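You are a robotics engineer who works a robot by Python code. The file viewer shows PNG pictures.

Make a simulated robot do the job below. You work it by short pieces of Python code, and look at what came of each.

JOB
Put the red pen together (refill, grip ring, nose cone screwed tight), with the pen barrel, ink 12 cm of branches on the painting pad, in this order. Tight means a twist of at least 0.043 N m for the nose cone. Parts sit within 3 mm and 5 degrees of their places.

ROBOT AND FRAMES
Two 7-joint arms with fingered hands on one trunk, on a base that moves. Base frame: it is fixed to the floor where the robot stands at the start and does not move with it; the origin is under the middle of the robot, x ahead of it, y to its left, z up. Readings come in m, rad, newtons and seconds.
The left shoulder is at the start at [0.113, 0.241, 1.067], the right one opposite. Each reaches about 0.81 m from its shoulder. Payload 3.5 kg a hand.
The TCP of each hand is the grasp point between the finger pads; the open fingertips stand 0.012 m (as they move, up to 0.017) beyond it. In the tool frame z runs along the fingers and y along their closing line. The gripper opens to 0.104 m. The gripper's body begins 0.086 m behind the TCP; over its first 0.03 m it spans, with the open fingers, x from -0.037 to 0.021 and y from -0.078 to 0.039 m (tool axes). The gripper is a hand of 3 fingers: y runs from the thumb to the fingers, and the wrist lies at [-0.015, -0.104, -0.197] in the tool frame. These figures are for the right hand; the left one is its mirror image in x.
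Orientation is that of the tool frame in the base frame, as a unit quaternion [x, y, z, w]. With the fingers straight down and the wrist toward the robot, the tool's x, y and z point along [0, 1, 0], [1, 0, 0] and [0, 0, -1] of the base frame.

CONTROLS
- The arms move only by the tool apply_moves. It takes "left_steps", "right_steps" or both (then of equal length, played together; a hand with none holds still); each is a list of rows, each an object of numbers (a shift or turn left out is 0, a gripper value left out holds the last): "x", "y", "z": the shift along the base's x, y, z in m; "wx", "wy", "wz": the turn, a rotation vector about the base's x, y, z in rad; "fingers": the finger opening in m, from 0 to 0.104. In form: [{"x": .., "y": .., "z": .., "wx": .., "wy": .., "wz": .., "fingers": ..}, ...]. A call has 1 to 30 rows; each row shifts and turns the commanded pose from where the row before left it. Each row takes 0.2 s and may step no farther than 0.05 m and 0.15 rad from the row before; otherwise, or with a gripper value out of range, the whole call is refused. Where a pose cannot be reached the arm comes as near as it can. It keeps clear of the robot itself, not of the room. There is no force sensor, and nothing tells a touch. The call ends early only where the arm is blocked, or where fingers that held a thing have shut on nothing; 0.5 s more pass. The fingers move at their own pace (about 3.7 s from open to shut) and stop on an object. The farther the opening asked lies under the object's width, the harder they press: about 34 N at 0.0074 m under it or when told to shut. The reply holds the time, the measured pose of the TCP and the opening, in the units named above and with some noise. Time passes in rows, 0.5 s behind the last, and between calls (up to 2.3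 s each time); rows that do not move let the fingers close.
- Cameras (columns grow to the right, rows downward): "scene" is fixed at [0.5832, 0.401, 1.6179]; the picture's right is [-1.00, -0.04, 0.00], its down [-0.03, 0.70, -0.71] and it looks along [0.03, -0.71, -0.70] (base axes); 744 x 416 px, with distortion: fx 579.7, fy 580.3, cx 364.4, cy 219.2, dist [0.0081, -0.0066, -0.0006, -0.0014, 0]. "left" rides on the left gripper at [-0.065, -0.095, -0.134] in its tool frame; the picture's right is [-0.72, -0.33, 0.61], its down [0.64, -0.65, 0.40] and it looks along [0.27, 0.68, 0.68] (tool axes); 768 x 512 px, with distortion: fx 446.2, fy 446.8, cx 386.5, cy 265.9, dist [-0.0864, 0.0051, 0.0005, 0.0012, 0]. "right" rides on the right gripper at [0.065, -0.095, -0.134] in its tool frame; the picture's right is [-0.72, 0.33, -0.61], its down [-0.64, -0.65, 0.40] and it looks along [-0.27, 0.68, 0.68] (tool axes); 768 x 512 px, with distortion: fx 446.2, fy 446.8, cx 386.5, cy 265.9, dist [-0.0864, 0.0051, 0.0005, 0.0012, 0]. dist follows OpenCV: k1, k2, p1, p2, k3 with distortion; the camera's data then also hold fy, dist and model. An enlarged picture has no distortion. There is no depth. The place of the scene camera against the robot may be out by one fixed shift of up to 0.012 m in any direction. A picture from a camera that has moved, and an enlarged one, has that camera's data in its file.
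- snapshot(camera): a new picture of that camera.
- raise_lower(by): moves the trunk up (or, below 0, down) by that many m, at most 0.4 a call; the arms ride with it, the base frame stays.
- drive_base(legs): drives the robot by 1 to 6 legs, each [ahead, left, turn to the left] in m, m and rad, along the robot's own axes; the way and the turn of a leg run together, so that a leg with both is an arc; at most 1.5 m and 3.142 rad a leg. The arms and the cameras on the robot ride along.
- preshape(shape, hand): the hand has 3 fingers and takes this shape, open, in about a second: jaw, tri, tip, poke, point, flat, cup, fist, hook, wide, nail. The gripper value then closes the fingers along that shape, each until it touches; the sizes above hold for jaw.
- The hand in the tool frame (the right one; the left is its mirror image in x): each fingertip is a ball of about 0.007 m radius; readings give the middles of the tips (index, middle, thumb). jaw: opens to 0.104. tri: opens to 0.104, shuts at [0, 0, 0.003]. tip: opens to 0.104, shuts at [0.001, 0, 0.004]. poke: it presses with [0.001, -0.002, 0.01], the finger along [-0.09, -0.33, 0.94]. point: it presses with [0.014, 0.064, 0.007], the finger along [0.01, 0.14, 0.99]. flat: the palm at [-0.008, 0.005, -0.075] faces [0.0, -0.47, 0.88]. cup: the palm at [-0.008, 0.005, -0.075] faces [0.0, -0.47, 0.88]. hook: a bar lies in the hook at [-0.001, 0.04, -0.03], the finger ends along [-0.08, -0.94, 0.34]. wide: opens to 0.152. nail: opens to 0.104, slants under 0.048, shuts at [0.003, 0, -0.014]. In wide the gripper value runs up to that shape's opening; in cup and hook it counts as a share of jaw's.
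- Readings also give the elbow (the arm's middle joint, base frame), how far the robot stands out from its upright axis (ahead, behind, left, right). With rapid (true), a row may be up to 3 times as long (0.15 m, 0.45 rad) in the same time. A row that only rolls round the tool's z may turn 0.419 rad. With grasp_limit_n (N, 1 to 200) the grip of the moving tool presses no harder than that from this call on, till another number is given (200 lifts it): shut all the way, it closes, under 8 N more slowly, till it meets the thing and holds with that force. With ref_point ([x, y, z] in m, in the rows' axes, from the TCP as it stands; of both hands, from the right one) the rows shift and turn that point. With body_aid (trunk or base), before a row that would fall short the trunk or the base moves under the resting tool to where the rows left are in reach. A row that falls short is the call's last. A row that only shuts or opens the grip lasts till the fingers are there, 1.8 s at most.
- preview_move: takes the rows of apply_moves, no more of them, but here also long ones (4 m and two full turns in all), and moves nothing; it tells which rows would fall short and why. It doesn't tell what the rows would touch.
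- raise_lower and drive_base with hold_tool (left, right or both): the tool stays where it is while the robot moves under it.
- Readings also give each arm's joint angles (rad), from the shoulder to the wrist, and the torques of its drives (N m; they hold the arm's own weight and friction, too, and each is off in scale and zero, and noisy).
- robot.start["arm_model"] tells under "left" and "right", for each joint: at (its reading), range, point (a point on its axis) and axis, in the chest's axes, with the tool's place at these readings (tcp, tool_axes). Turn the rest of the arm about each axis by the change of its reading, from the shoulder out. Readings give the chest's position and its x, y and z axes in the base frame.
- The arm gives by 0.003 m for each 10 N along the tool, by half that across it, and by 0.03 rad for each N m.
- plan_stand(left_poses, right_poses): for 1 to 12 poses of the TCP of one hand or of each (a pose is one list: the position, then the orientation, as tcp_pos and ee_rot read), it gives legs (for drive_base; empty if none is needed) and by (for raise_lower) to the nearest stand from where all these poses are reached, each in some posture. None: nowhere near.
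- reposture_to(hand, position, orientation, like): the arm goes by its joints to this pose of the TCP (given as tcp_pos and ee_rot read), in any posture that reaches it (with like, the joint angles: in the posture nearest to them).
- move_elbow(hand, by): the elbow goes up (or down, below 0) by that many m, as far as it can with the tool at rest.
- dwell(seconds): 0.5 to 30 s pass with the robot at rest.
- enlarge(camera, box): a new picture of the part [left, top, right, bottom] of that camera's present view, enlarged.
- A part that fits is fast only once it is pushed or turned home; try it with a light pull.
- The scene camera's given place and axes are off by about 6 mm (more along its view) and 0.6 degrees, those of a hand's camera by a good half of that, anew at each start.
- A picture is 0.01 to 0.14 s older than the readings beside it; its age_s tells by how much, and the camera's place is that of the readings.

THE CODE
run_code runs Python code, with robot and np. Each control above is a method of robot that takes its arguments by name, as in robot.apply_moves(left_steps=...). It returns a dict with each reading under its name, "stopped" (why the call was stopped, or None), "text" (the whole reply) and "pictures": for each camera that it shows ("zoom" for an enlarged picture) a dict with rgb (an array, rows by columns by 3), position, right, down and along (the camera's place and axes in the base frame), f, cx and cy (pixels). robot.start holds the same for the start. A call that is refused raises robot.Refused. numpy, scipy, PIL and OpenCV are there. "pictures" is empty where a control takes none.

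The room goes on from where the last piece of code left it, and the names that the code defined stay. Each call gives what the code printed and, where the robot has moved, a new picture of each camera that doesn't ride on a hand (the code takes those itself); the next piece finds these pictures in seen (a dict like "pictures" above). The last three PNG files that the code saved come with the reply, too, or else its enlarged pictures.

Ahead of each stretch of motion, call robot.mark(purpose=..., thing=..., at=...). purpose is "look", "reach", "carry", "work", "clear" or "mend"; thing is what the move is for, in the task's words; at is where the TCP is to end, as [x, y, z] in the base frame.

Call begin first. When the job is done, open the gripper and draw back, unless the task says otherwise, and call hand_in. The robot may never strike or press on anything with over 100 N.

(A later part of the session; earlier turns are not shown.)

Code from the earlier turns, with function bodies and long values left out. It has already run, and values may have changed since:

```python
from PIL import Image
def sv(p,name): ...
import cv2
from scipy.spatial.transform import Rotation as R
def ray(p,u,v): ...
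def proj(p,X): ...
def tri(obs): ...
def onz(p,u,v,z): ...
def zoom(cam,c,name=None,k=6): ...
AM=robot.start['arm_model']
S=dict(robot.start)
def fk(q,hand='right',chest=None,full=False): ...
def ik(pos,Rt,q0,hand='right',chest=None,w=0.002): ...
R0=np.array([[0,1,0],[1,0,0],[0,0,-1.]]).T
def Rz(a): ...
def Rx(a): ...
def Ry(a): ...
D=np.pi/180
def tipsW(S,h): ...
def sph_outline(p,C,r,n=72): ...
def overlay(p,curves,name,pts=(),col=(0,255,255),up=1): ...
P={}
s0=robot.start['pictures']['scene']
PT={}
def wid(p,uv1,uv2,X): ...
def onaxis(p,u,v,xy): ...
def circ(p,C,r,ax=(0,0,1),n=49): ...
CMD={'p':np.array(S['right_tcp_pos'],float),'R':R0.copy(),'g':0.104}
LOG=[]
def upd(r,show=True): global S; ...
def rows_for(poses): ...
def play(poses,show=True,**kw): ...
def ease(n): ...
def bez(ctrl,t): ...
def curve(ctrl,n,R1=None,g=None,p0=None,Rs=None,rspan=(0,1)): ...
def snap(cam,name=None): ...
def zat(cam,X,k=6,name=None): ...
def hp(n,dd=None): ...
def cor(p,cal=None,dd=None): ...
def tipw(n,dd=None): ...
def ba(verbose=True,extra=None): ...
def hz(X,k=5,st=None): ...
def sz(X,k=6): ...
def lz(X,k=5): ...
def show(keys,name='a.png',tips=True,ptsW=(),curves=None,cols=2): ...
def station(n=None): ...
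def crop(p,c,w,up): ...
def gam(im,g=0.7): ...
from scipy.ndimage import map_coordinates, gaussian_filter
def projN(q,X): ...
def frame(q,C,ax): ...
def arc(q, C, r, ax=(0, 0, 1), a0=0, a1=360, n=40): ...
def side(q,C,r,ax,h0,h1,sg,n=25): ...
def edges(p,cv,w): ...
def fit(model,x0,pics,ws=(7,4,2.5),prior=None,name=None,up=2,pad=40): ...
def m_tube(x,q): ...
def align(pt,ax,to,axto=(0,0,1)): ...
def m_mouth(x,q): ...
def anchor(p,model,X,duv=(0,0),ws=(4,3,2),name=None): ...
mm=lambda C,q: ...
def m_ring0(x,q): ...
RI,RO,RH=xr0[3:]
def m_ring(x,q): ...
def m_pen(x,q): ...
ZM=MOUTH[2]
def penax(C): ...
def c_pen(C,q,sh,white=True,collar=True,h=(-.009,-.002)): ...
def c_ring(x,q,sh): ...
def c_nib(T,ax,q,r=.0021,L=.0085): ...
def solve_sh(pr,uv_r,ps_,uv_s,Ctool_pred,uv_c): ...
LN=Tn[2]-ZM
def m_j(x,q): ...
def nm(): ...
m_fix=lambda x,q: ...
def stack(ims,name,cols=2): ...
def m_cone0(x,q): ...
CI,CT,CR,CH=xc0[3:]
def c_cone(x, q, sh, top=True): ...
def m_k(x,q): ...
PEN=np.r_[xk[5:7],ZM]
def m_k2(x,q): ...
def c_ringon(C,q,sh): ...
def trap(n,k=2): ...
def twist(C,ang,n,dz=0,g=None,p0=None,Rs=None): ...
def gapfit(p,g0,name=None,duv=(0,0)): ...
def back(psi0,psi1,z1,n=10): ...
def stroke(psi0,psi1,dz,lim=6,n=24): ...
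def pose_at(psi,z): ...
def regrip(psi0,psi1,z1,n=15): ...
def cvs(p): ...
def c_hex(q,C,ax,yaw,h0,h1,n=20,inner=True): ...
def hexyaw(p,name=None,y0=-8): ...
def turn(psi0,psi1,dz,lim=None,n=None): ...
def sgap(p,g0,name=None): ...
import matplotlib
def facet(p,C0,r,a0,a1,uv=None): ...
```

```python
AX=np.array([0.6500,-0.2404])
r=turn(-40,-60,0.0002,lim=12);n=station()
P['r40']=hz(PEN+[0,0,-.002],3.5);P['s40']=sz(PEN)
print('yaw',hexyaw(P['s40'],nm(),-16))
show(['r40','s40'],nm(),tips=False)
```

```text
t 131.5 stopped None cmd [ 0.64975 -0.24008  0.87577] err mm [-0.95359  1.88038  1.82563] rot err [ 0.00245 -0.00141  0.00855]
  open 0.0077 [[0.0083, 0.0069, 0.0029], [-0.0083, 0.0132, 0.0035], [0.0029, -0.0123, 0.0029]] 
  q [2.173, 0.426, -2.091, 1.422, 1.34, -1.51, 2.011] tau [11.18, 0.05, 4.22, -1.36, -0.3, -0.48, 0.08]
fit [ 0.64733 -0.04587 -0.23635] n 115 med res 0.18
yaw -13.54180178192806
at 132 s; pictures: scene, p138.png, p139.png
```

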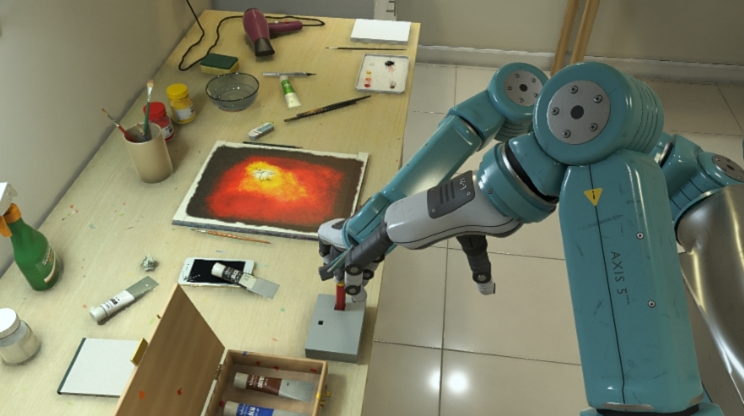

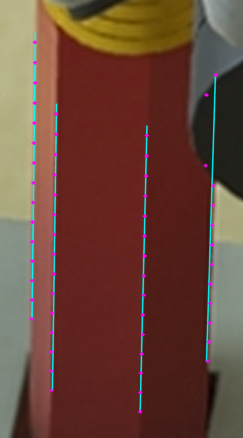

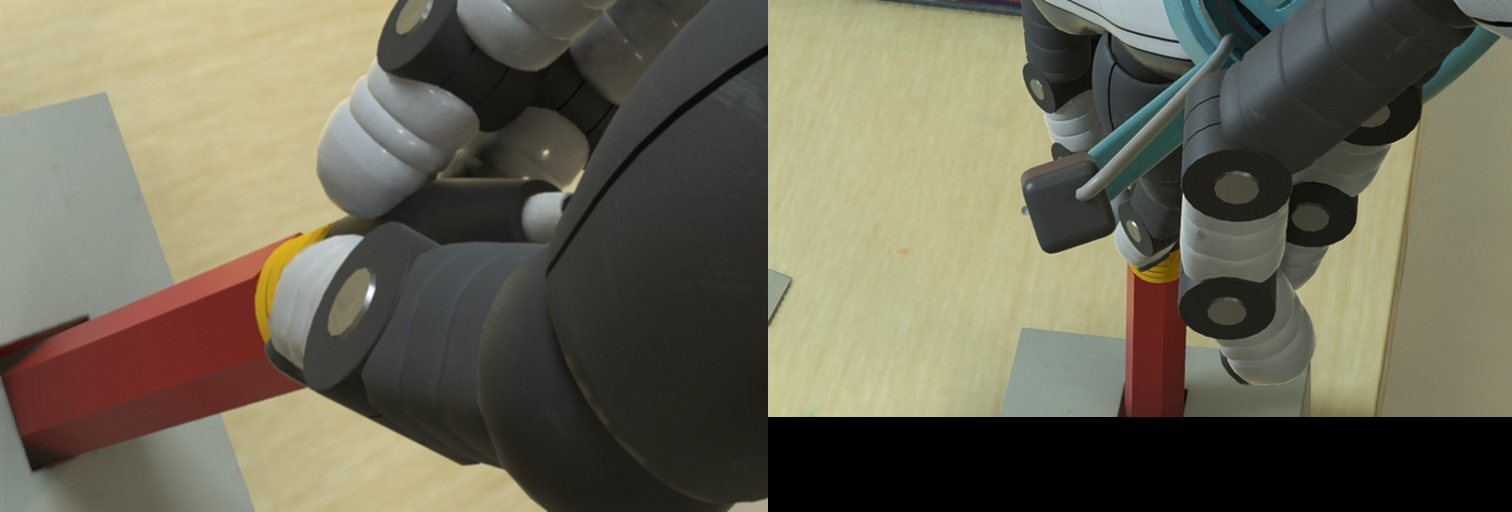

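```python
AX=np.array([0.6498,-0.2406])
r=regrip(-60,25,0.8738,n=9);n=station()
P['s41']=sz(PEN);P['r41']=hz(PEN+[0,0,-.002],3.5)
print('free: yaw',hexyaw(P['s41'],None,-11),'gap',sgap(P['s41'],.0004),S['right_joint torques'])
r=play([(CMD['p'],CMD['R'],0.0)],grasp_limit_n=18);n=station()
P['s42']=sz(PEN);P['r42']=hz(PEN+[0,0,-.002],3.5)
print('yaw',hexyaw(P['s42'],None,-11))
show(['r41','s41','r42','s42'],nm(),tips=False)
```

```text
fit [ 0.64811 -0.03088 -0.17561] n 114 med res 0.3
fit [ 0.64851  0.00097 -0.00197] n 42 med res 0.66
free: yaw -10.061710415505654 gap -1.965851198115774 [9.52, -1.47, 5.96, -0.67, 0.03, 0.67, 0.05]
t 136.5 stopped None cmd [ 0.64949 -0.24126  0.8738 ] err mm [-1.89471  1.56239  1.5    ] rot err [-0.0066  -0.00291  0.00285]
  open 0.0072 [[0.0093, 0.008, 0.0044], [-0.0092, 0.0117, 0.0041], [0.0009, -0.0129, 0.0036]] 
  q [2.142, 0.829, -2.016, 1.567, 1.574, -0.742, 0.339] tau [10.0, -1.52, 5.85, -0.61, 0.01, 0.55, 0.12]
fit [ 0.64934 -0.00156 -0.13911] n 120 med res 0.24
yaw -7.970695571205425
at 137 s; pictures: scene, p140.png
```

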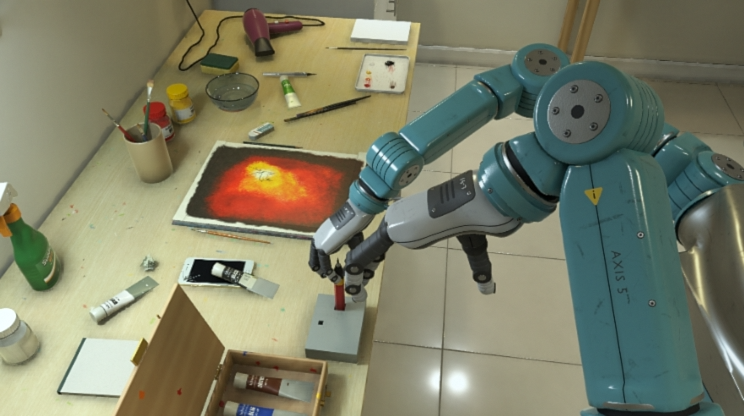

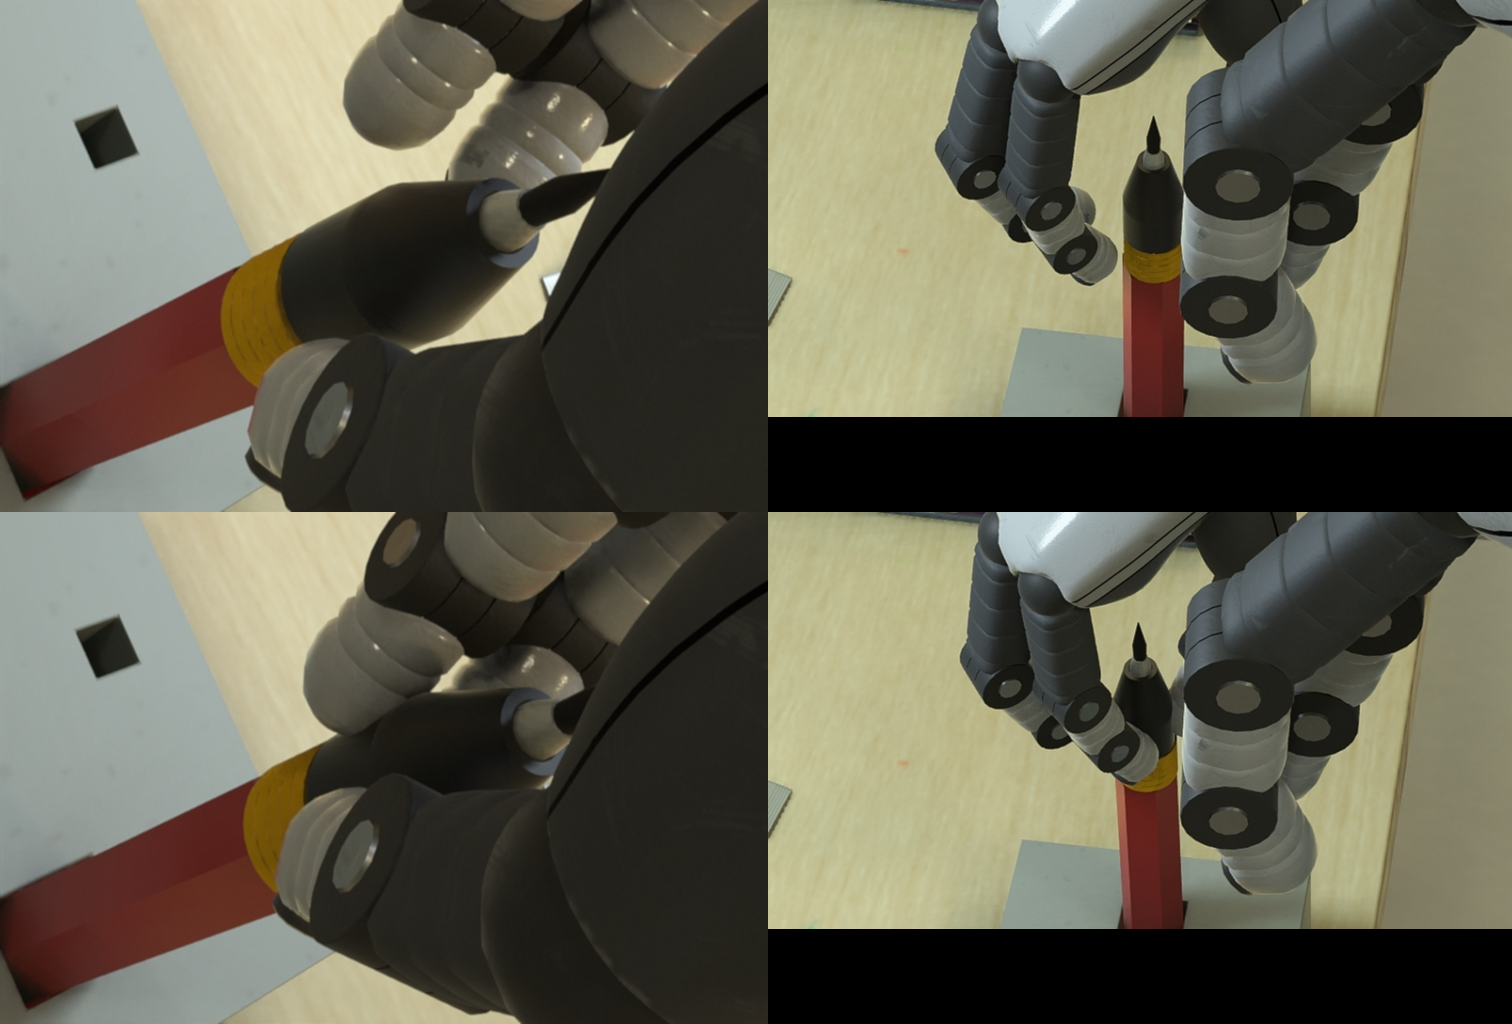

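```python
AX=np.array([0.6500,-0.2416]);ims=[]
for i,(a0,a1) in enumerate(((25,10),(10,-3))):
    r=turn(a0,a1,-0.0003,lim=18,n=4);n=station()
    k=str(43+i);P['s'+k]=sz(PEN);P['r'+k]=hz(PEN+[0,0,-.002],3.5);ims+=['r'+k,'s'+k]
    y=hexyaw(P['s'+k],None,-15);print('yaw',y)
    if y<-18.5: break
show(ims,nm(),tips=False)
```

```text
t 137.8 stopped None cmd [ 0.64949 -0.24211  0.8735 ] err mm [-1.18969  1.50552  0.9    ] rot err [ 0.00025 -0.00282  0.00679]
  open 0.0079 [[0.0092, 0.0072, 0.0021], [-0.0092, 0.0117, 0.0041], [-0.0025, -0.0122, 0.0019]] 
  q [2.215, 0.794, -2.103, 1.649, 1.349, -0.794, 0.815] tau [9.87, -2.0, 5.48, -1.53, -0.23, 0.21, 0.02]
fit [ 0.64952  0.00104 -0.12693] n 120 med res 0.27
yaw -7.272598906886459
t 139.0 stopped None cmd [ 0.64938 -0.24197  0.8732 ] err mm [1.01911 2.66805 2.8    ] rot err [ 0.00283 -0.00007  0.01276]
  open 0.0067 [[0.009, 0.005, 0.0031], [-0.0101, 0.0119, 0.0054], [-0.0024, -0.0108, 0.0016]] 
  q [2.243, 0.74, -2.138, 1.676, 1.239, -0.902, 1.143] tau [10.18, -0.86, 4.77, -1.87, -0.4, -0.44, 0.07]
fit [ 0.64989  0.00986 -0.1546 ] n 120 med res 0.28
yaw -8.858157968234037
at 139 s; pictures: scene, p141.png
```

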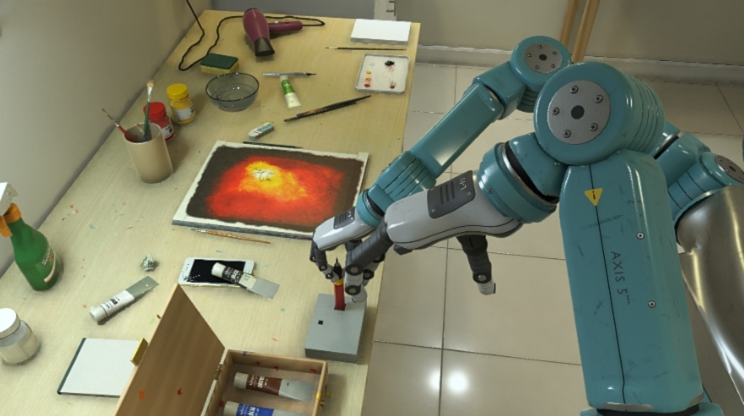

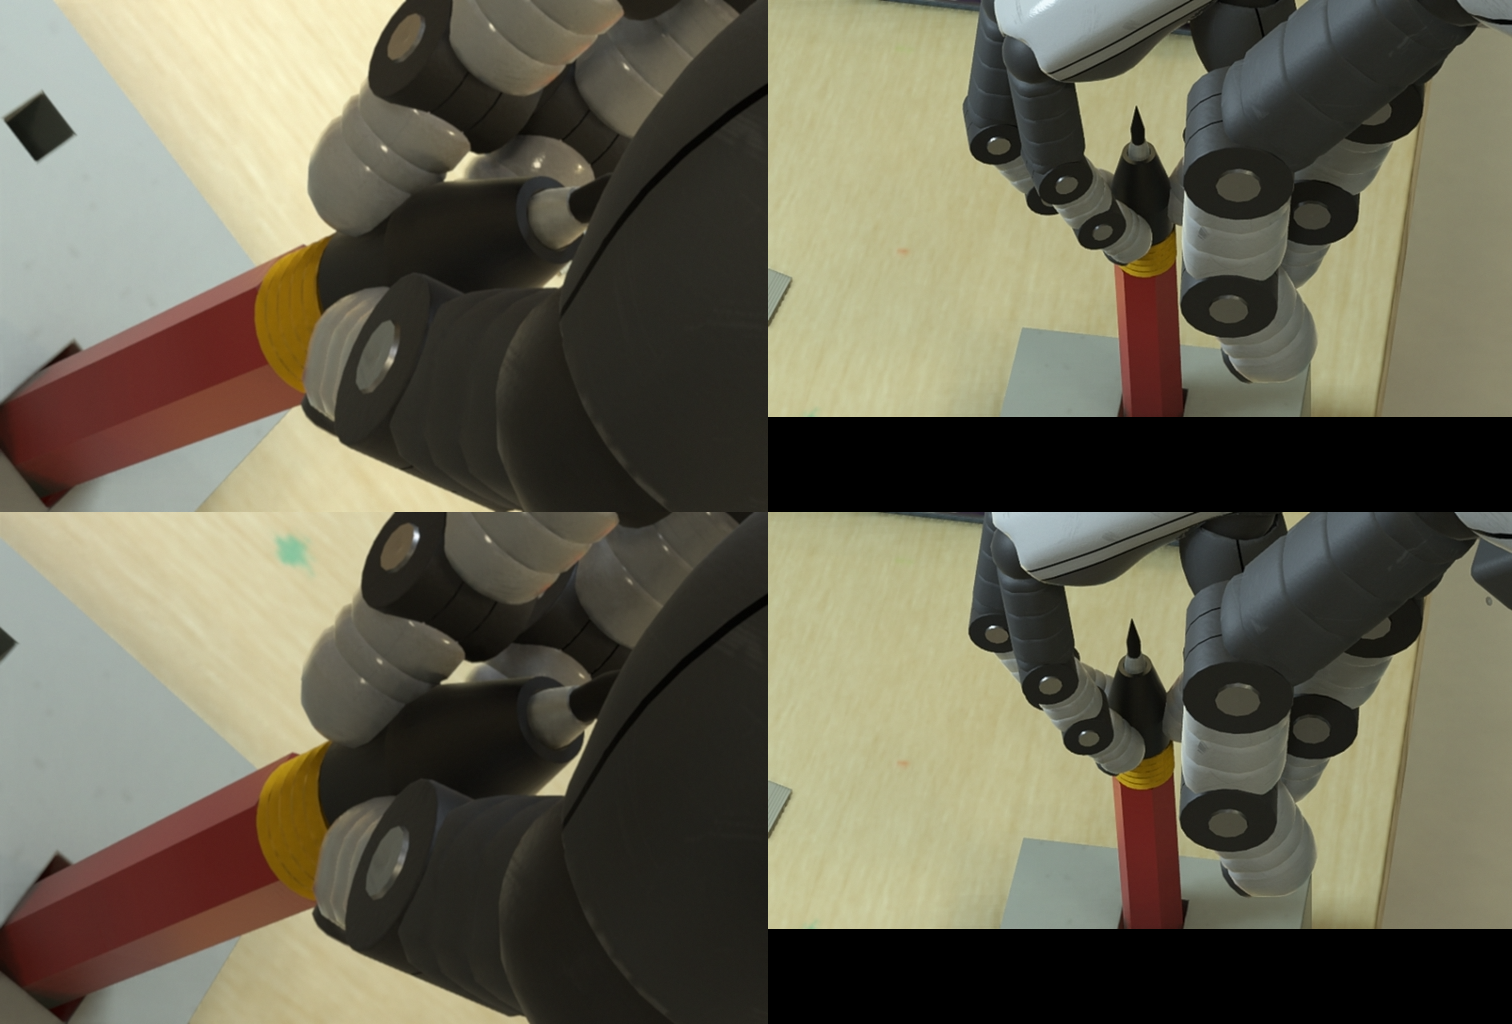

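```python
def links(q,chest):
    m=AM['right'];Rm=np.array(chest[1]).T;t=np.array(chest[0],float);Pp=[];A=[];Rs=[]
    for i in range(7):
        a=np.array(m['axis'][i]);a=a/np.linalg.norm(a);p=np.array(m['point'][i])
        Pp.append(Rm@p+t);A.append(Rm@a)
        Ri=R.from_rotvec(a*(q[i]-m['at'][i])).as_matrix();t=t+Rm@(p-Ri@p);Rm=Rm@Ri;Rs.append(Rm)
    return np.array(Pp),np.array(A),Rs,Rm@np.array(m['tcp'])+t
def greg(s_):
    Pp,A,Rs,tcp=links(s_['right_joint angles'],(s_['chest position'],s_['chest axes']));up=np.array([0,0,9.81])
    Y=np.zeros((7,28))
    for i in range(7):
        for j in range(i,7):
            Y[i,4*j]=A[i]@np.cross(Pp[j]-Pp[i],up)
            for k in range(3): Y[i,4*j+1+k]=0.08*A[i]@np.cross(Rs[j][:,k],up)
    J=np.array([np.r_[np.cross(A[i],tcp-Pp[i]),A[i]] for i in range(7)])
    return Y,J
T=np.array([l[0]['clock'] for l in LOG]);TAU=np.array([l[0]['right_joint torques'] for l in LOG]);OP=np.array([l[0]['right_opening'] for l in LOG])
free=(OP>0.012)|np.isin(T,[8.5,11.7,12.6,13.7,31.7,33.6,34.5,35.6,54.7,56.6,57.9,28.4,51.4])
G=[greg(l[0]) for l in LOG];sgj=np.array([.35,.5,.15,.2,.04,.05,.025])
Aa=np.vstack([np.c_[G[k][0],np.eye(7)]/sgj[:,None] for k in np.where(free)[0]]);bb=(TAU[free]/sgj).ravel()
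lam=np.r_[np.ones(28)/2,1/(2*sgj)]
th=np.linalg.lstsq(np.vstack([Aa,np.diag(lam)]),np.r_[bb,np.zeros(35)],rcond=None)[0]
RES=np.array([TAU[k]-G[k][0]@th[:28]-th[28:] for k in range(len(LOG))]);sd=RES[free].std(0);print(free.sum(),sd)
def wrench(s_,pm=(.015,.015,.2)):
    Y,J=greg(s_);res=np.array(s_['right_joint torques'])-Y@th[:28]-th[28:]
    Aw=np.vstack([J/sd[:,None],np.diag(1/np.r_[20,20,20,pm])]);w=np.linalg.lstsq(Aw,np.r_[res/sd,np.zeros(6)],rcond=None)[0]
    return w,np.sqrt(np.diag(np.linalg.inv(Aw.T@Aw)))
np.set_printoptions(precision=3,linewidth=200)
for k in range(len(LOG)):
    if not free[k] or T[k]>100:
        w,e=wrench(LOG[k][0]);print(T[k],int(free[k]),'F',w[:3],'Tz',round(w[5],3),'+-',e[[0,1,2,5]],RES[k][4:])
np.set_printoptions(precision=5)
```

```text
32 [0.2433  0.54146 0.09246 0.18802 0.02379 0.04617 0.02454]
7.6 0 F [-0.559 -0.242  0.217] Tz 0.019 +- [0.288 0.181 0.292 0.03 ] [ 0.029 -0.083 -0.028]
16.0 0 F [ 0.319  0.047 -0.946] Tz -0.005 +- [0.273 0.18  0.268 0.03 ] [ 0.019 -0.038  0.001]
16.7 0 F [ 0.174 -0.141 -2.116] Tz -0.0 +- [0.274 0.181 0.269 0.03 ] [ 0.089 -0.168 -0.019]
17.5 0 F [-0.371 -0.104  0.543] Tz 0.02 +- [0.273 0.181 0.268 0.03 ] [ 0.009 -0.008 -0.019]
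37.2 0 F [ 0.416 -0.063 -2.786] Tz -0.002 +- [0.279 0.18  0.281 0.03 ] [ 0.131 -0.165 -0.019]
37.9 0 F [-0.92  -0.236  0.658] Tz 0.022 +- [0.278 0.18  0.28  0.03 ] [ 0.052 -0.095 -0.029]
40.0 0 F [ 0.443 -0.333 -5.536] Tz 0.055 +- [0.28  0.18  0.281 0.03 ] [ 0.292 -0.396 -0.1  ]
40.9 0 F [-0.483 -0.278  0.274] Tz -0.039 +- [0.277 0.179 0.28  0.03 ] [-0.009 -0.105  0.021]
43.3 0 F [  0.322  -0.379 -11.32 ] Tz -0.017 +- [0.284 0.181 0.282 0.03 ] [ 0.704 -0.896 -0.09 ]
44.6 0 F [-0.437 -0.194  0.505] Tz 0.025 +- [0.278 0.18  0.28  0.03 ] [ 0.011 -0.035 -0.029]
58.6 0 F [ 0.379 -0.128 -2.703] Tz 0.004 +- [0.281 0.194 0.27  0.031] [ 0.05  -0.225 -0.024]
61.6 0 F [-0.387 -0.59  -3.054] Tz -0.026 +- [0.213 0.211 0.301 0.03 ] [ 0.269 -0.105 -0.014]
75.2 0 F [-0.342  0.143  0.432] Tz -0.048 +- [0.191 0.189 0.304 0.03 ] [ 0.024 -0.122  0.023]
86.2 0 F [-0.605  0.75  -0.27 ] Tz 0.048 +- [0.191 0.187 0.305 0.03 ] [ 0.216  0.025 -0.078]
97.0 0 F [ 0.078  0.609 -0.04 ] Tz -0.004 +- [0.191 0.186 0.305 0.03 ] [ 0.087  0.087 -0.008]
101.5 1 F [ 0.108 -0.111  0.107] Tz -0.043 +- [0.208 0.233 0.313 0.029] [-0.018  0.042  0.032]
107.7 0 F [-0.091  0.79   0.05 ] Tz 0.008 +- [0.191 0.185 0.306 0.03 ] [ 0.119  0.057 -0.028]
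112.4 1 F [ 0.141  0.276 -0.238] Tz -0.024 +- [0.208 0.234 0.313 0.029] [0.011 0.051 0.022]
116.0 0 F [-0.239 -0.762  0.41 ] Tz -0.028 +- [0.321 0.212 0.334 0.03 ] [-0.084 -0.165  0.002]
119.4 0 F [-0.25   0.69   0.494] Tz -0.019 +- [0.191 0.183 0.306 0.029] [ 0.091 -0.032 -0.008]
123.9 1 F [0.146 0.1   0.013] Tz -0.025 +- [0.208 0.233 0.314 0.029] [0.002 0.045 0.022]
127.2 0 F [-0.303 -0.362  0.088] Tz -0.051 +- [0.322 0.229 0.341 0.031] [-0.009 -0.115  0.032]
128.9 0 F [-0.816 -0.392  1.003] Tz -0.049 +- [0.282 0.174 0.319 0.029] [ 0.025 -0.189  0.002]
130.2 0 F [-1.028 -0.249  0.708] Tz -0.12 +- [0.243 0.165 0.302 0.028] [ 0.119 -0.265  0.052]
131.5 0 F [-0.997 -0.853  0.264] Tz -0.032 +- [0.215 0.166 0.293 0.028] [ 0.064 -0.31  -0.017]
135.0 1 F [ 0.045  0.243 -0.034] Tz 0.062 +- [0.315 0.235 0.339 0.032] [ 0.022  0.035 -0.048]
136.5 0 F [-0.448 -0.343  0.42 ] Tz -0.035 +- [0.315 0.235 0.339 0.032] [ 0.003 -0.084  0.022]
137.8 0 F [-0.44  -1.592  0.625] Tz 0.017 +- [0.33  0.214 0.346 0.03 ] [-0.146 -0.291 -0.078]
139.0 0 F [-1.1   -3.403  1.114] Tz -0.119 +- [0.318 0.193 0.34  0.029] [-0.229 -0.785 -0.028]
at 139 s; pictures: none, as the robot has not moved
```

```python
W=[wrench(S)[0]]
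for i in range(3):
    r=robot.dwell(seconds=0.5);upd(r,False);W.append(wrench(S)[0]);print(S['right_joint torques'],W[-1],S['right_fingertips'])
print('mean',np.mean(W,0))
P['s45']=sz(PEN);print(hexyaw(P['s45'],None,-10))
```

```text
[10.18, -0.58, 4.9, -2.15, -0.33, -0.4, 0.06] [-1.48963 -3.20508  1.39629  0.00133  0.003   -0.11415] [[0.009, 0.005, 0.0031], [-0.0107, 0.0115, 0.0036], [-0.0013, -0.0108, 0.0019]]
[10.1, -0.44, 4.83, -2.04, -0.32, -0.42, 0.04] [-1.62973 -3.27584  1.29529  0.00112  0.00261 -0.09423] [[0.009, 0.005, 0.0031], [-0.0107, 0.0115, 0.0036], [-0.0005, -0.0105, 0.0019]]
[10.21, -0.3, 4.96, -2.02, -0.35, -0.4, 0.08] [-1.41548 -3.20103  1.52069  0.00055  0.00189 -0.13074] [[0.009, 0.005, 0.0031], [-0.0107, 0.0115, 0.0036], [-0.0005, -0.0105, 0.0019]]
mean [-1.40872 -3.27114  1.33146  0.00039  0.00199 -0.11454]
fit [ 0.64985  0.01534 -0.18531] n 120 med res 0.26
-10.617453880798159
at 141 s; pictures: scene, 225_zoom.png
```

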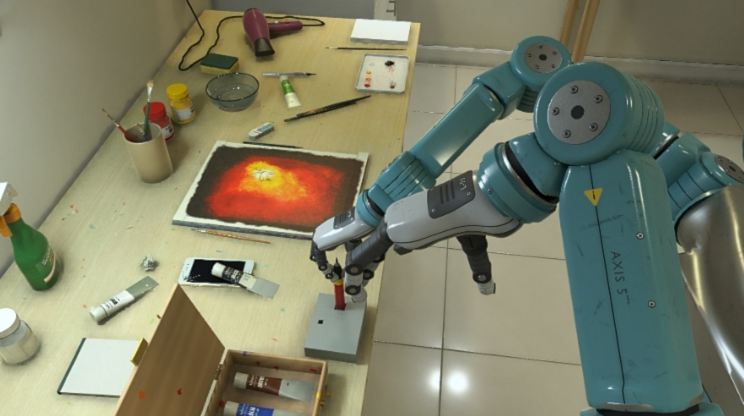

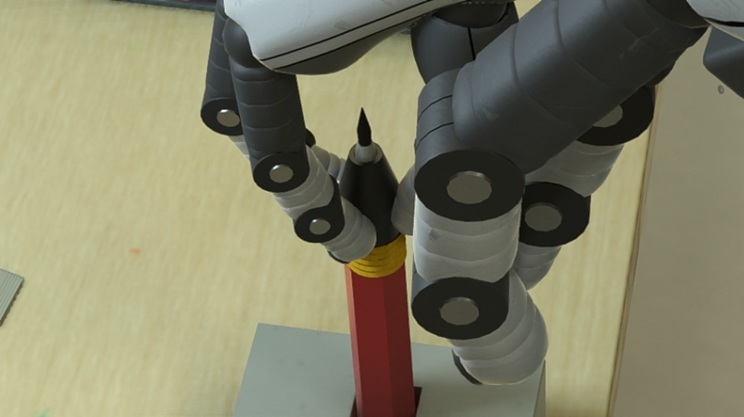

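```python
robot.mark(purpose='clear',thing='nose cone',at=CMD['p'].tolist())
r=play([(CMD['p'],CMD['R'],0.032)]);n=station()
P['s46']=sz(PEN-[0,0,.045]);P['r46']=hz(PEN+[0,0,-.03],2.2);P['r46f']=snap('right');P['r46f']['st']=n;P['l46']=lz(np.array([0.66,-0.19,0.78]),4)
show(['r46','s46','r46f','l46'],nm(),tips=False,ptsW=[PT[k] for k in ('c_farleft','c_farright','c_nearleft','h1','h2')])
def rect(p,z,x0,x1,y0,y1,res=0.0005):
    xs=np.arange(x1,x0,-res);ys=np.arange(y1,y0,-res);Xg,Yg=np.meshgrid(xs,ys,indexing='ij')
    Wp=np.stack([Xg,Yg,np.full_like(Xg,z)],-1);q=cor(p)
    if 'dist' in p:
        d=Wp-q['position'];zz=d@q['along'];a=d@q['right']/zz;b=d@q['down']/zz;k1,k2,p1,p2,_=p['dist'];r2=a*a+b*b;s=1+k1*r2+k2*r2*r2
        uv=np.stack([p['cx']+p['f']*(a*s+2*p1*a*b+p2*(r2+2*a*a)),p['cy']+p['fy']*(b*s+p1*(r2+2*b*b)+2*p2*a*b)],-1)
    else: uv=projN(q,Wp)
    return cv2.remap(np.asarray(p['rgb']).astype(np.uint8),uv[...,0].astype(np.float32),uv[...,1].astype(np.float32),cv2.INTER_CUBIC)
im=rect(s0,0.760,0.5,1.1,-0.9,-0.2,0.0007)
for x in np.arange(.5,1.1,.1): cv2.line(im,(0,int((1.1-x)/.0007)),(1000,int((1.1-x)/.0007)),(0,255,255));cv2.putText(im,'%.1f'%x,(2,int((1.1-x)/.0007)-3),0,.5,(0,0,255))
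for y in np.arange(-.8,-.2,.1): cv2.line(im,(int((-.2-y)/.0007),0),(int((-.2-y)/.0007),1000),(0,255,255));cv2.putText(im,'%.1f'%y,(int((-.2-y)/.0007)+2,14),0,.5,(0,0,255))
Image.fromarray(im).save(nm())
```

```text
t 142.1 stopped None cmd [ 0.64938 -0.24197  0.8732 ] err mm [-1.38089  0.96805  2.6    ] rot err [0.      0.      0.00993]
  open 0.0331 [[0.0091, 0.0226, 0.0039], [-0.009, 0.0245, 0.0042], [-0.0014, -0.0241, 0.0019]] 
  q [2.243, 0.74, -2.138, 1.674, 1.241, -0.906, 1.141] tau [9.91, -2.79, 5.53, -1.23, -0.22, 0.34, 0.07]
at 142 s; pictures: scene, p142.png, p143.png
```

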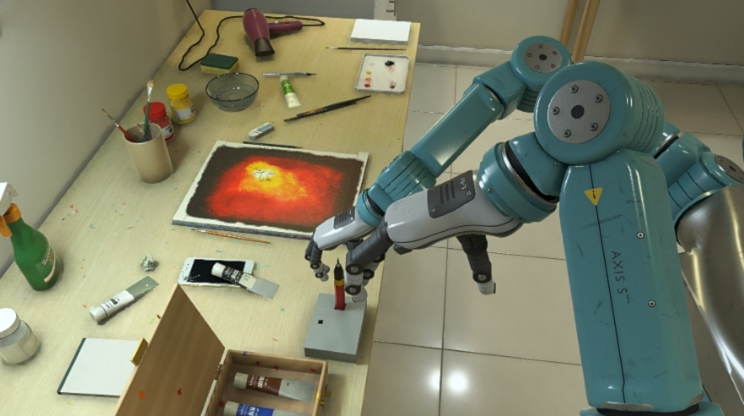

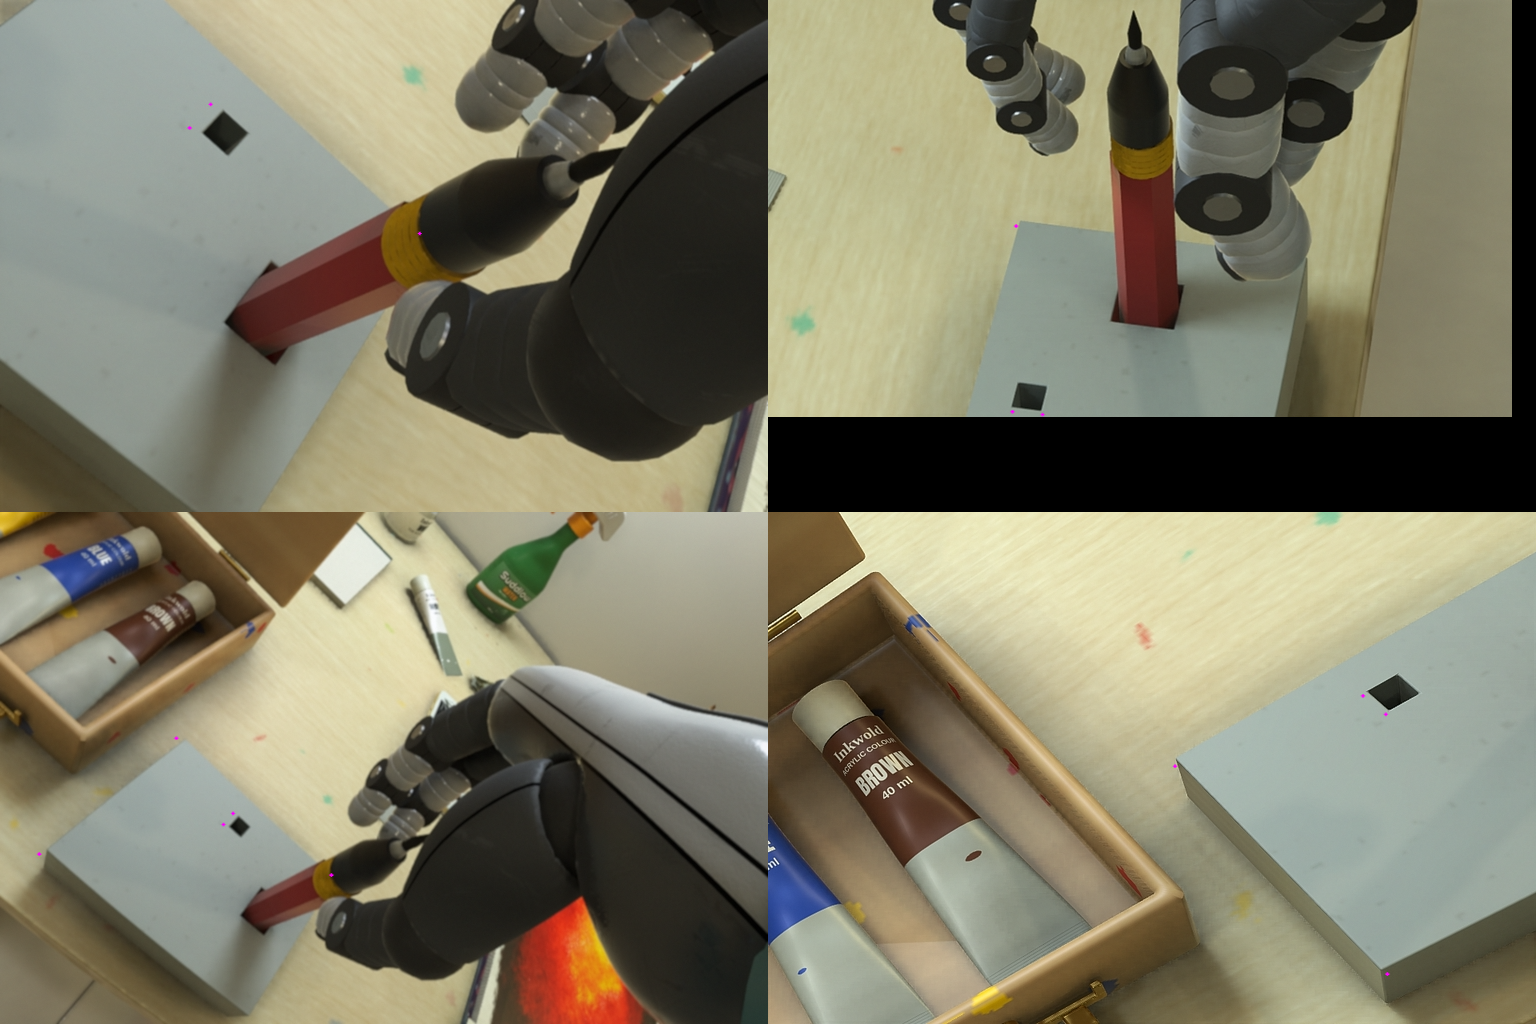

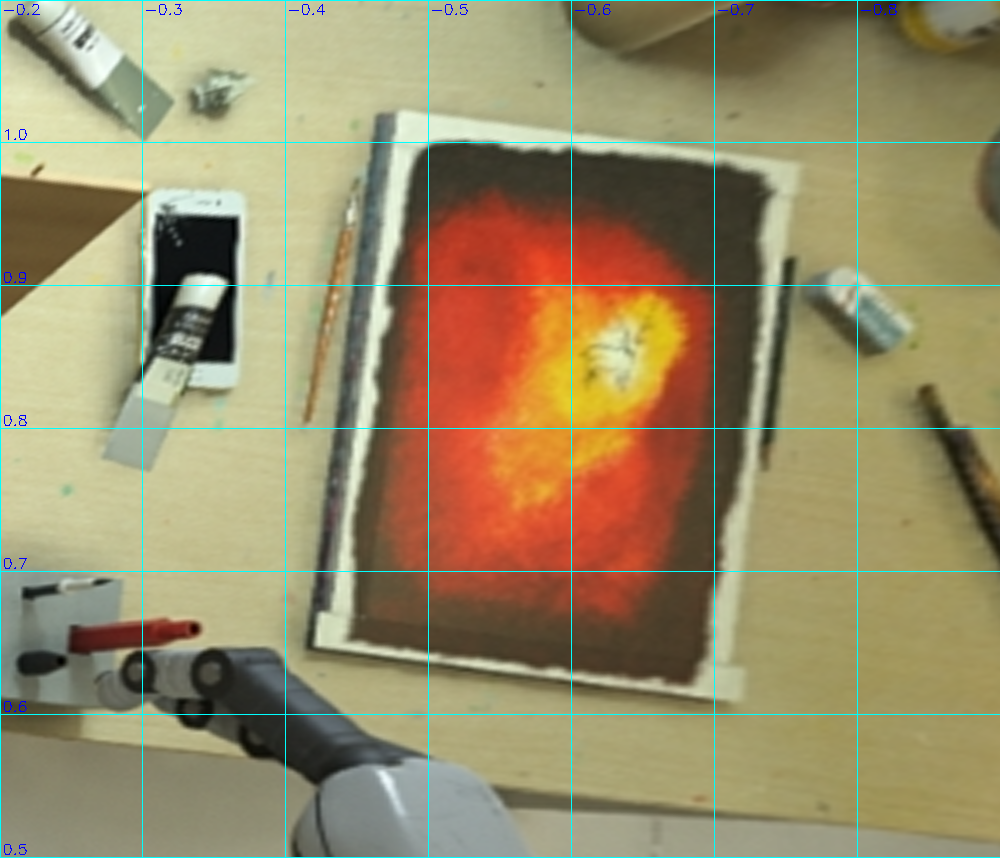

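```python
np.set_printoptions(precision=3,linewidth=200)
def Rside(phi,beta,roll):
    # z at azimuth phi pitched down by beta; roll 0 = tool x up, 180 = tool x down (through palm down)
    B=np.array([[0,0,1.],[0,-1,0],[1,0,0]]).T
    return Rz(phi*D)@Ry(beta*D)@Rx(-roll*D)@B
def path_ik(q,pA,RA,pB,RB,n=12,verb=False):
    w=R.from_matrix(RB@RA.T).as_rotvec();worst=0;mx=0
    for t in np.linspace(0,1,n+1)[1:]:
        q2,e=ik(pA+(pB-pA)*t,R.from_rotvec(w*t).as_matrix()@RA,q);mx=max(mx,np.abs(q2-q).max());q=q2;worst=max(worst,e)
        if verb: print('   ',q,round(e,4))
    return q,worst,mx,np.linalg.norm(w)/D
qn=np.array(S['right_joint angles']);G0=np.array([0.6485,-0.241,0.832])
for nm_,phi,roll in (('B',-8,0),('B',52,0),('A',-8,180),('A',-68,180)):
    Rg=Rside(phi,0,roll);pre=G0-Rg[:,2]*0.05+[0,0,.02]
    q,e,mx,an=path_ik(qn,CMD['p'],CMD['R'],pre,Rg);q,e2,_,_=path_ik(q,pre,Rg,G0,Rg,3)
    Pp=fk(q,full=True)[2];print(nm_,phi,'grasp',q,round(max(e,e2),4),round(mx,2),round(an),'elbow',Pp[3],'wrist',Pp[5])
    up=G0+[0,0,.10];q1,_,_,_=path_ik(q,G0,Rg,up,Rg,3)
    for ph2 in ((-20,-40,-60) if nm_=='B' else (-20,0,20)):
        Rd=Rside(ph2,20,180-roll);tip=np.array([0.78,-0.55,0.76]);pd=tip-Rd[:,0]*0.08*(1 if nm_=='B' else -1)
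        Rm=Rside((phi+ph2)/2,45,90);pm=np.array([0.70,-0.40,0.93])
        q2,e,mx,an=path_ik(q1,up,Rg,pm,Rm,8);q3,e2,mx2,an2=path_ik(q2,pm,Rm,pd,Rd,8)
        Pp=fk(q3,full=True)[2];print('    draw',ph2,q3,round(max(e,e2),4),round(max(mx,mx2),2),round(an+an2),'elbow',Pp[3],'wrist',Pp[5])
```

```text
B -8 grasp [ 0.69   0.232 -0.772  1.557 -1.106 -1.537  3.002] 0.0 0.31 123 elbow [ 0.255 -0.291  0.804] wrist [ 0.468 -0.11   0.817]
    draw -20 [ 1.475  0.676 -1.03   0.198 -0.539  0.768  0.177] 0.0346 0.53 186 elbow [ 0.352 -0.411  0.992] wrist [ 0.574 -0.567  0.924]
    draw -40 [ 1.496  0.633 -1.286  0.242 -0.281  0.377  0.252] 0.0006 0.54 179 elbow [ 0.36  -0.397  0.988] wrist [ 0.595 -0.531  0.917]
    draw -60 [ 1.496  0.705 -1.423  0.615  0.045 -0.265  0.154] 0.0 0.28 173 elbow [ 0.348 -0.415  0.988] wrist [ 0.613 -0.47   0.917]
B 52 grasp [ 0.434  0.675 -0.393  1.705 -0.692 -0.131  2.949] 0.0001 0.34 95 elbow [ 0.18  -0.421  0.832] wrist [ 0.445 -0.332  0.817]
    draw -20 [ 1.457  0.665 -0.83   0.198 -0.744  0.78   0.199] 0.0346 0.37 169 elbow [ 0.352 -0.411  0.992] wrist [ 0.574 -0.567  0.924]
    draw -40 [ 1.479  0.628 -1.155  0.243 -0.438  0.382  0.291] 0.0006 0.48 167 elbow [ 0.36  -0.397  0.987] wrist [ 0.595 -0.531  0.917]
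    draw -60 [ 1.61   0.702 -1.782  0.615 -0.018 -0.264  0.513] 0.0 0.28 167 elbow [ 0.353 -0.415  1.005] wrist [ 0.613 -0.47   0.917]
A -8 grasp [ 1.923  0.847 -2.517  1.827 -1.112 -0.979  1.153] 0.0 0.21 117 elbow [ 0.326 -0.456  1.062] wrist [ 0.439 -0.317  0.847]
    draw -20 [ 1.461  0.346 -0.938  0.203 -0.401 -0.792  3.002] 0.0145 0.58 197 elbow [ 0.39  -0.322  0.976] wrist [ 0.647 -0.395  0.893]
    draw 0 [ 1.418  0.633 -1.308  0.576 -0.099 -0.578  3.002] 0.0 0.3 188 elbow [ 0.353 -0.397  0.969] wrist [ 0.617 -0.446  0.889]
    draw 20 [ 1.398  0.717 -1.277  0.511 -0.209 -0.092  3.002] 0.0 0.29 180 elbow [ 0.338 -0.419  0.97 ] wrist [ 0.591 -0.508  0.889]
A -68 grasp [ 1.942  0.07  -2.566  1.578  0.454 -1.747  1.004] 0.0 0.1 93 elbow [ 0.415 -0.247  1.075] wrist [ 0.478 -0.097  0.847]
    draw -20 [ 1.461  0.347 -0.944  0.204 -0.395 -0.793  3.002] 0.0145 0.76 174 elbow [ 0.39  -0.322  0.976] wrist [ 0.647 -0.395  0.893]
    draw 0 [ 1.419  0.633 -1.309  0.576 -0.099 -0.578  3.002] 0.0001 0.36 170 elbow [ 0.353 -0.397  0.969] wrist [ 0.617 -0.446  0.889]
    draw 20 [ 1.398  0.718 -1.279  0.512 -0.208 -0.092  3.002] 0.0001 0.34 167 elbow [ 0.338 -0.419  0.971] wrist [ 0.591 -0.508  0.889]
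at 142 s; pictures: none, as the robot has not moved
```

```python
np.set_printoptions(precision=4,linewidth=200)
ZS=0.7801
sk=[onz(cor(P['s46']),u-768,v,ZS) for u,v in ((1111,321),(1175,329),(1184,286))];print(sk,(sk[0]+sk[2])/2,np.arctan2(*(sk[0]-sk[1])[1::-1])/D)
SOCK=(sk[0]+sk[2])/2
nib=onz(cor(P['s46']),1133.5-768,10,ZM+LN);print('nib',nib)
print(hexyaw(P['s46'],None,-10))
GZ=0.834
G0=SOCK+(nib-SOCK)*(GZ-ZS)/(nib[2]-ZS);print(G0)
def swing(n=20,psi1=-39,stand=0.028):
    ps=[];pA=CMD['p']
    for t in ease(n):
        RR=Rz((-3+(psi1+3)*t)*D)@R0@Ry(90*t*D)
        s=np.clip((t-.15)/.85,0,1)
        pp=pA+(G0-pA)*s-RR[:,2]*(stand*t+0.022*np.sin(np.pi*t))
        ps.append((pp,RR,0.040))
    return ps
ps=swing()
print(robot.preview_move(right_steps=rows_for(ps))['text'])
q=qn
for pp,RR,_ in ps:
    q,e=ik(pp,RR,q);print(q,round(e,4),pp,RR.T@(nib-pp))
```

```text
[array([ 0.6598, -0.2339,  0.7801]), array([ 0.6404, -0.2314,  0.7801]), array([ 0.6385, -0.2475,  0.7801])] [ 0.6492 -0.2407  0.7801] -7.33906494320095
nib [ 0.6487 -0.2406  0.9126]
fit [ 0.6489  0.0004 -0.1279] n 114 med res 0.26
-7.330305233150377
[ 0.649  -0.2407  0.834 ]
every row is in reach
right fingertips at the last pose, as now bent (base frame): [[0.651, -0.273, 0.844], [0.651, -0.273, 0.826], [0.613, -0.245, 0.834]]
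[ 2.2378  0.7407 -2.1374  1.6722  1.237  -0.9049  1.1604] 0.0 [ 0.6494 -0.242   0.8738] [ 0.0018 -0.0008 -0.0387]
[ 2.2367  0.755  -2.1307  1.674   1.2463 -0.8932  1.1674] 0.0 [ 0.6494 -0.2421  0.8756] [ 0.0029 -0.0008 -0.0369]
[ 2.2346  0.7788 -2.1202  1.6777  1.2602 -0.8735  1.1798] 0.0 [ 0.6493 -0.2424  0.8785] [ 0.0047 -0.0008 -0.0338]
[ 2.2309  0.8125 -2.1069  1.6845  1.2762 -0.845   1.1987] 0.0 [ 0.6492 -0.2433  0.8823] [ 0.0072 -0.0008 -0.0295]
[ 2.2247  0.8558 -2.0918  1.6955  1.291  -0.8067  1.2257] 0.0 [ 0.6489 -0.2451  0.8867] [ 0.0102 -0.0009 -0.0242]
[ 2.2097  0.908  -2.078   1.7124  1.2929 -0.753   1.2684] 0.0 [ 0.6483 -0.2478  0.8887] [ 0.0145 -0.0009 -0.0203]
[ 2.1875  0.9678 -2.0647  1.7353  1.2806 -0.6857  1.3268] 0.0 [ 0.6471 -0.2516  0.8896] [ 0.0197 -0.0009 -0.0162]
[ 2.1546  1.0325 -2.0509  1.7634  1.2448 -0.6046  1.407 ] 0.0 [ 0.6453 -0.2562  0.8891] [ 0.0258 -0.0009 -0.0118]
[ 2.1029  1.0984 -2.0298  1.7944  1.1696 -0.5124  1.5213] 0.0 [ 0.6429 -0.2609  0.8868] [ 0.0325 -0.0008 -0.0073]
[ 2.013   1.1615 -1.9793  1.8247  1.0297 -0.4189  1.6888] 0.0 [ 0.6401 -0.2652  0.8825] [ 0.0397 -0.0008 -0.0028]
[ 1.8463  1.2167 -1.854   1.85    0.8001 -0.3413  1.9262] 0.0 [ 0.6372 -0.2684  0.8765] [ 0.0469 -0.0007  0.0016]
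[ 1.5737  1.2507 -1.6185  1.8662  0.4869 -0.2924  2.2242] 0.0001 [ 0.6347 -0.2701  0.8694] [ 0.0538 -0.0007  0.0058]
[ 1.2268  1.245  -1.2995  1.871   0.1516 -0.2723  2.5223] 0.0001 [ 0.6327 -0.2705  0.862 ] [ 0.0601 -0.0006  0.0098]
[ 0.8944  1.189  -0.9778  1.8641 -0.1164 -0.2656  2.7293] 0.0 [ 0.6314 -0.2696  0.8548] [ 0.0655 -0.0005  0.0137]
[ 0.6496  1.0899 -0.7229  1.8475 -0.2914 -0.2506  2.8231] 0.0 [ 0.6308 -0.2681  0.8484] [ 0.0699 -0.0005  0.0174]
[ 0.4991  0.9722 -0.5474  1.825  -0.405  -0.2206  2.8499] 0.0 [ 0.6307 -0.2664  0.8432] [ 0.0733 -0.0004  0.0208]
[ 0.4132  0.8602 -0.43    1.8012 -0.4824 -0.1818  2.8488] 0.0 [ 0.6309 -0.2648  0.8391] [ 0.0758 -0.0003  0.0237]
[ 0.3665  0.7705 -0.3531  1.7804 -0.5337 -0.1445  2.8387] 0.0 [ 0.6311 -0.2635  0.8362] [ 0.0774 -0.0003  0.026 ]
[ 0.3438  0.7132 -0.3088  1.7663 -0.5631 -0.1178  2.8295] 0.0 [ 0.6313 -0.2627  0.8346] [ 0.0783 -0.0003  0.0274]
[ 0.337   0.6935 -0.2942  1.7613 -0.5728 -0.1082  2.826 ] 0.0 [ 0.6314 -0.2624  0.834 ] [ 0.0786 -0.0003  0.0279]
at 142 s; pictures: scene
```

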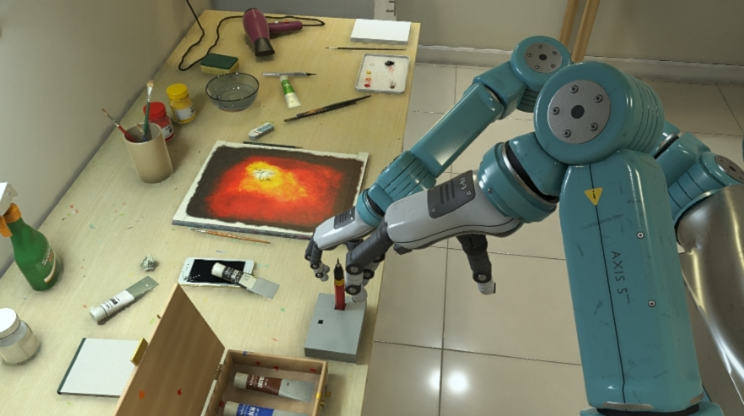

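```python
ps=swing(26,-37.3,0.022)
robot.mark(purpose='reach',thing='pen barrel',at=G0.tolist())
r=play(ps);n=station();print(S['right_elbow'],S['chest position'])
P['s47']=sz(G0);P['r47']=hz(G0,2.2);P['r47f']=snap('right');P['r47f']['st']=n
hexc=lambda p:c_hex(cor(p),G0,[0,0,1],-7.3*D,-0.054,0.0165) if 'dist' not in p else []
show(['r47','s47','r47f'],nm(),ptsW=[nib],curves=hexc);print(tipw(n))
```

```text
t 147.6 stopped None cmd [ 0.6356 -0.2582  0.834 ] err mm [-0.3416  1.8606  2.4   ] rot err [-0.0057 -0.0012  0.0005]
  open 0.0371 [[0.0083, 0.0271, 0.0035], [-0.0089, 0.0268, 0.0044], [0.0006, -0.0266, 0.0033]] 
  q [0.358, 0.686, -0.297, 1.737, -0.34, -0.068, 2.59] tau [5.59, 7.63, 4.22, 4.81, -0.04, 0.55, -0.04]
[0.1628, -0.4243, 0.8348] [0.0929, -0.0006, 1.0736]
[[ 0.6593 -0.2718  0.8423]
 [ 0.6596 -0.2709  0.8251]
 [ 0.6165 -0.2394  0.8346]]
at 148 s; pictures: scene, p144.png
```

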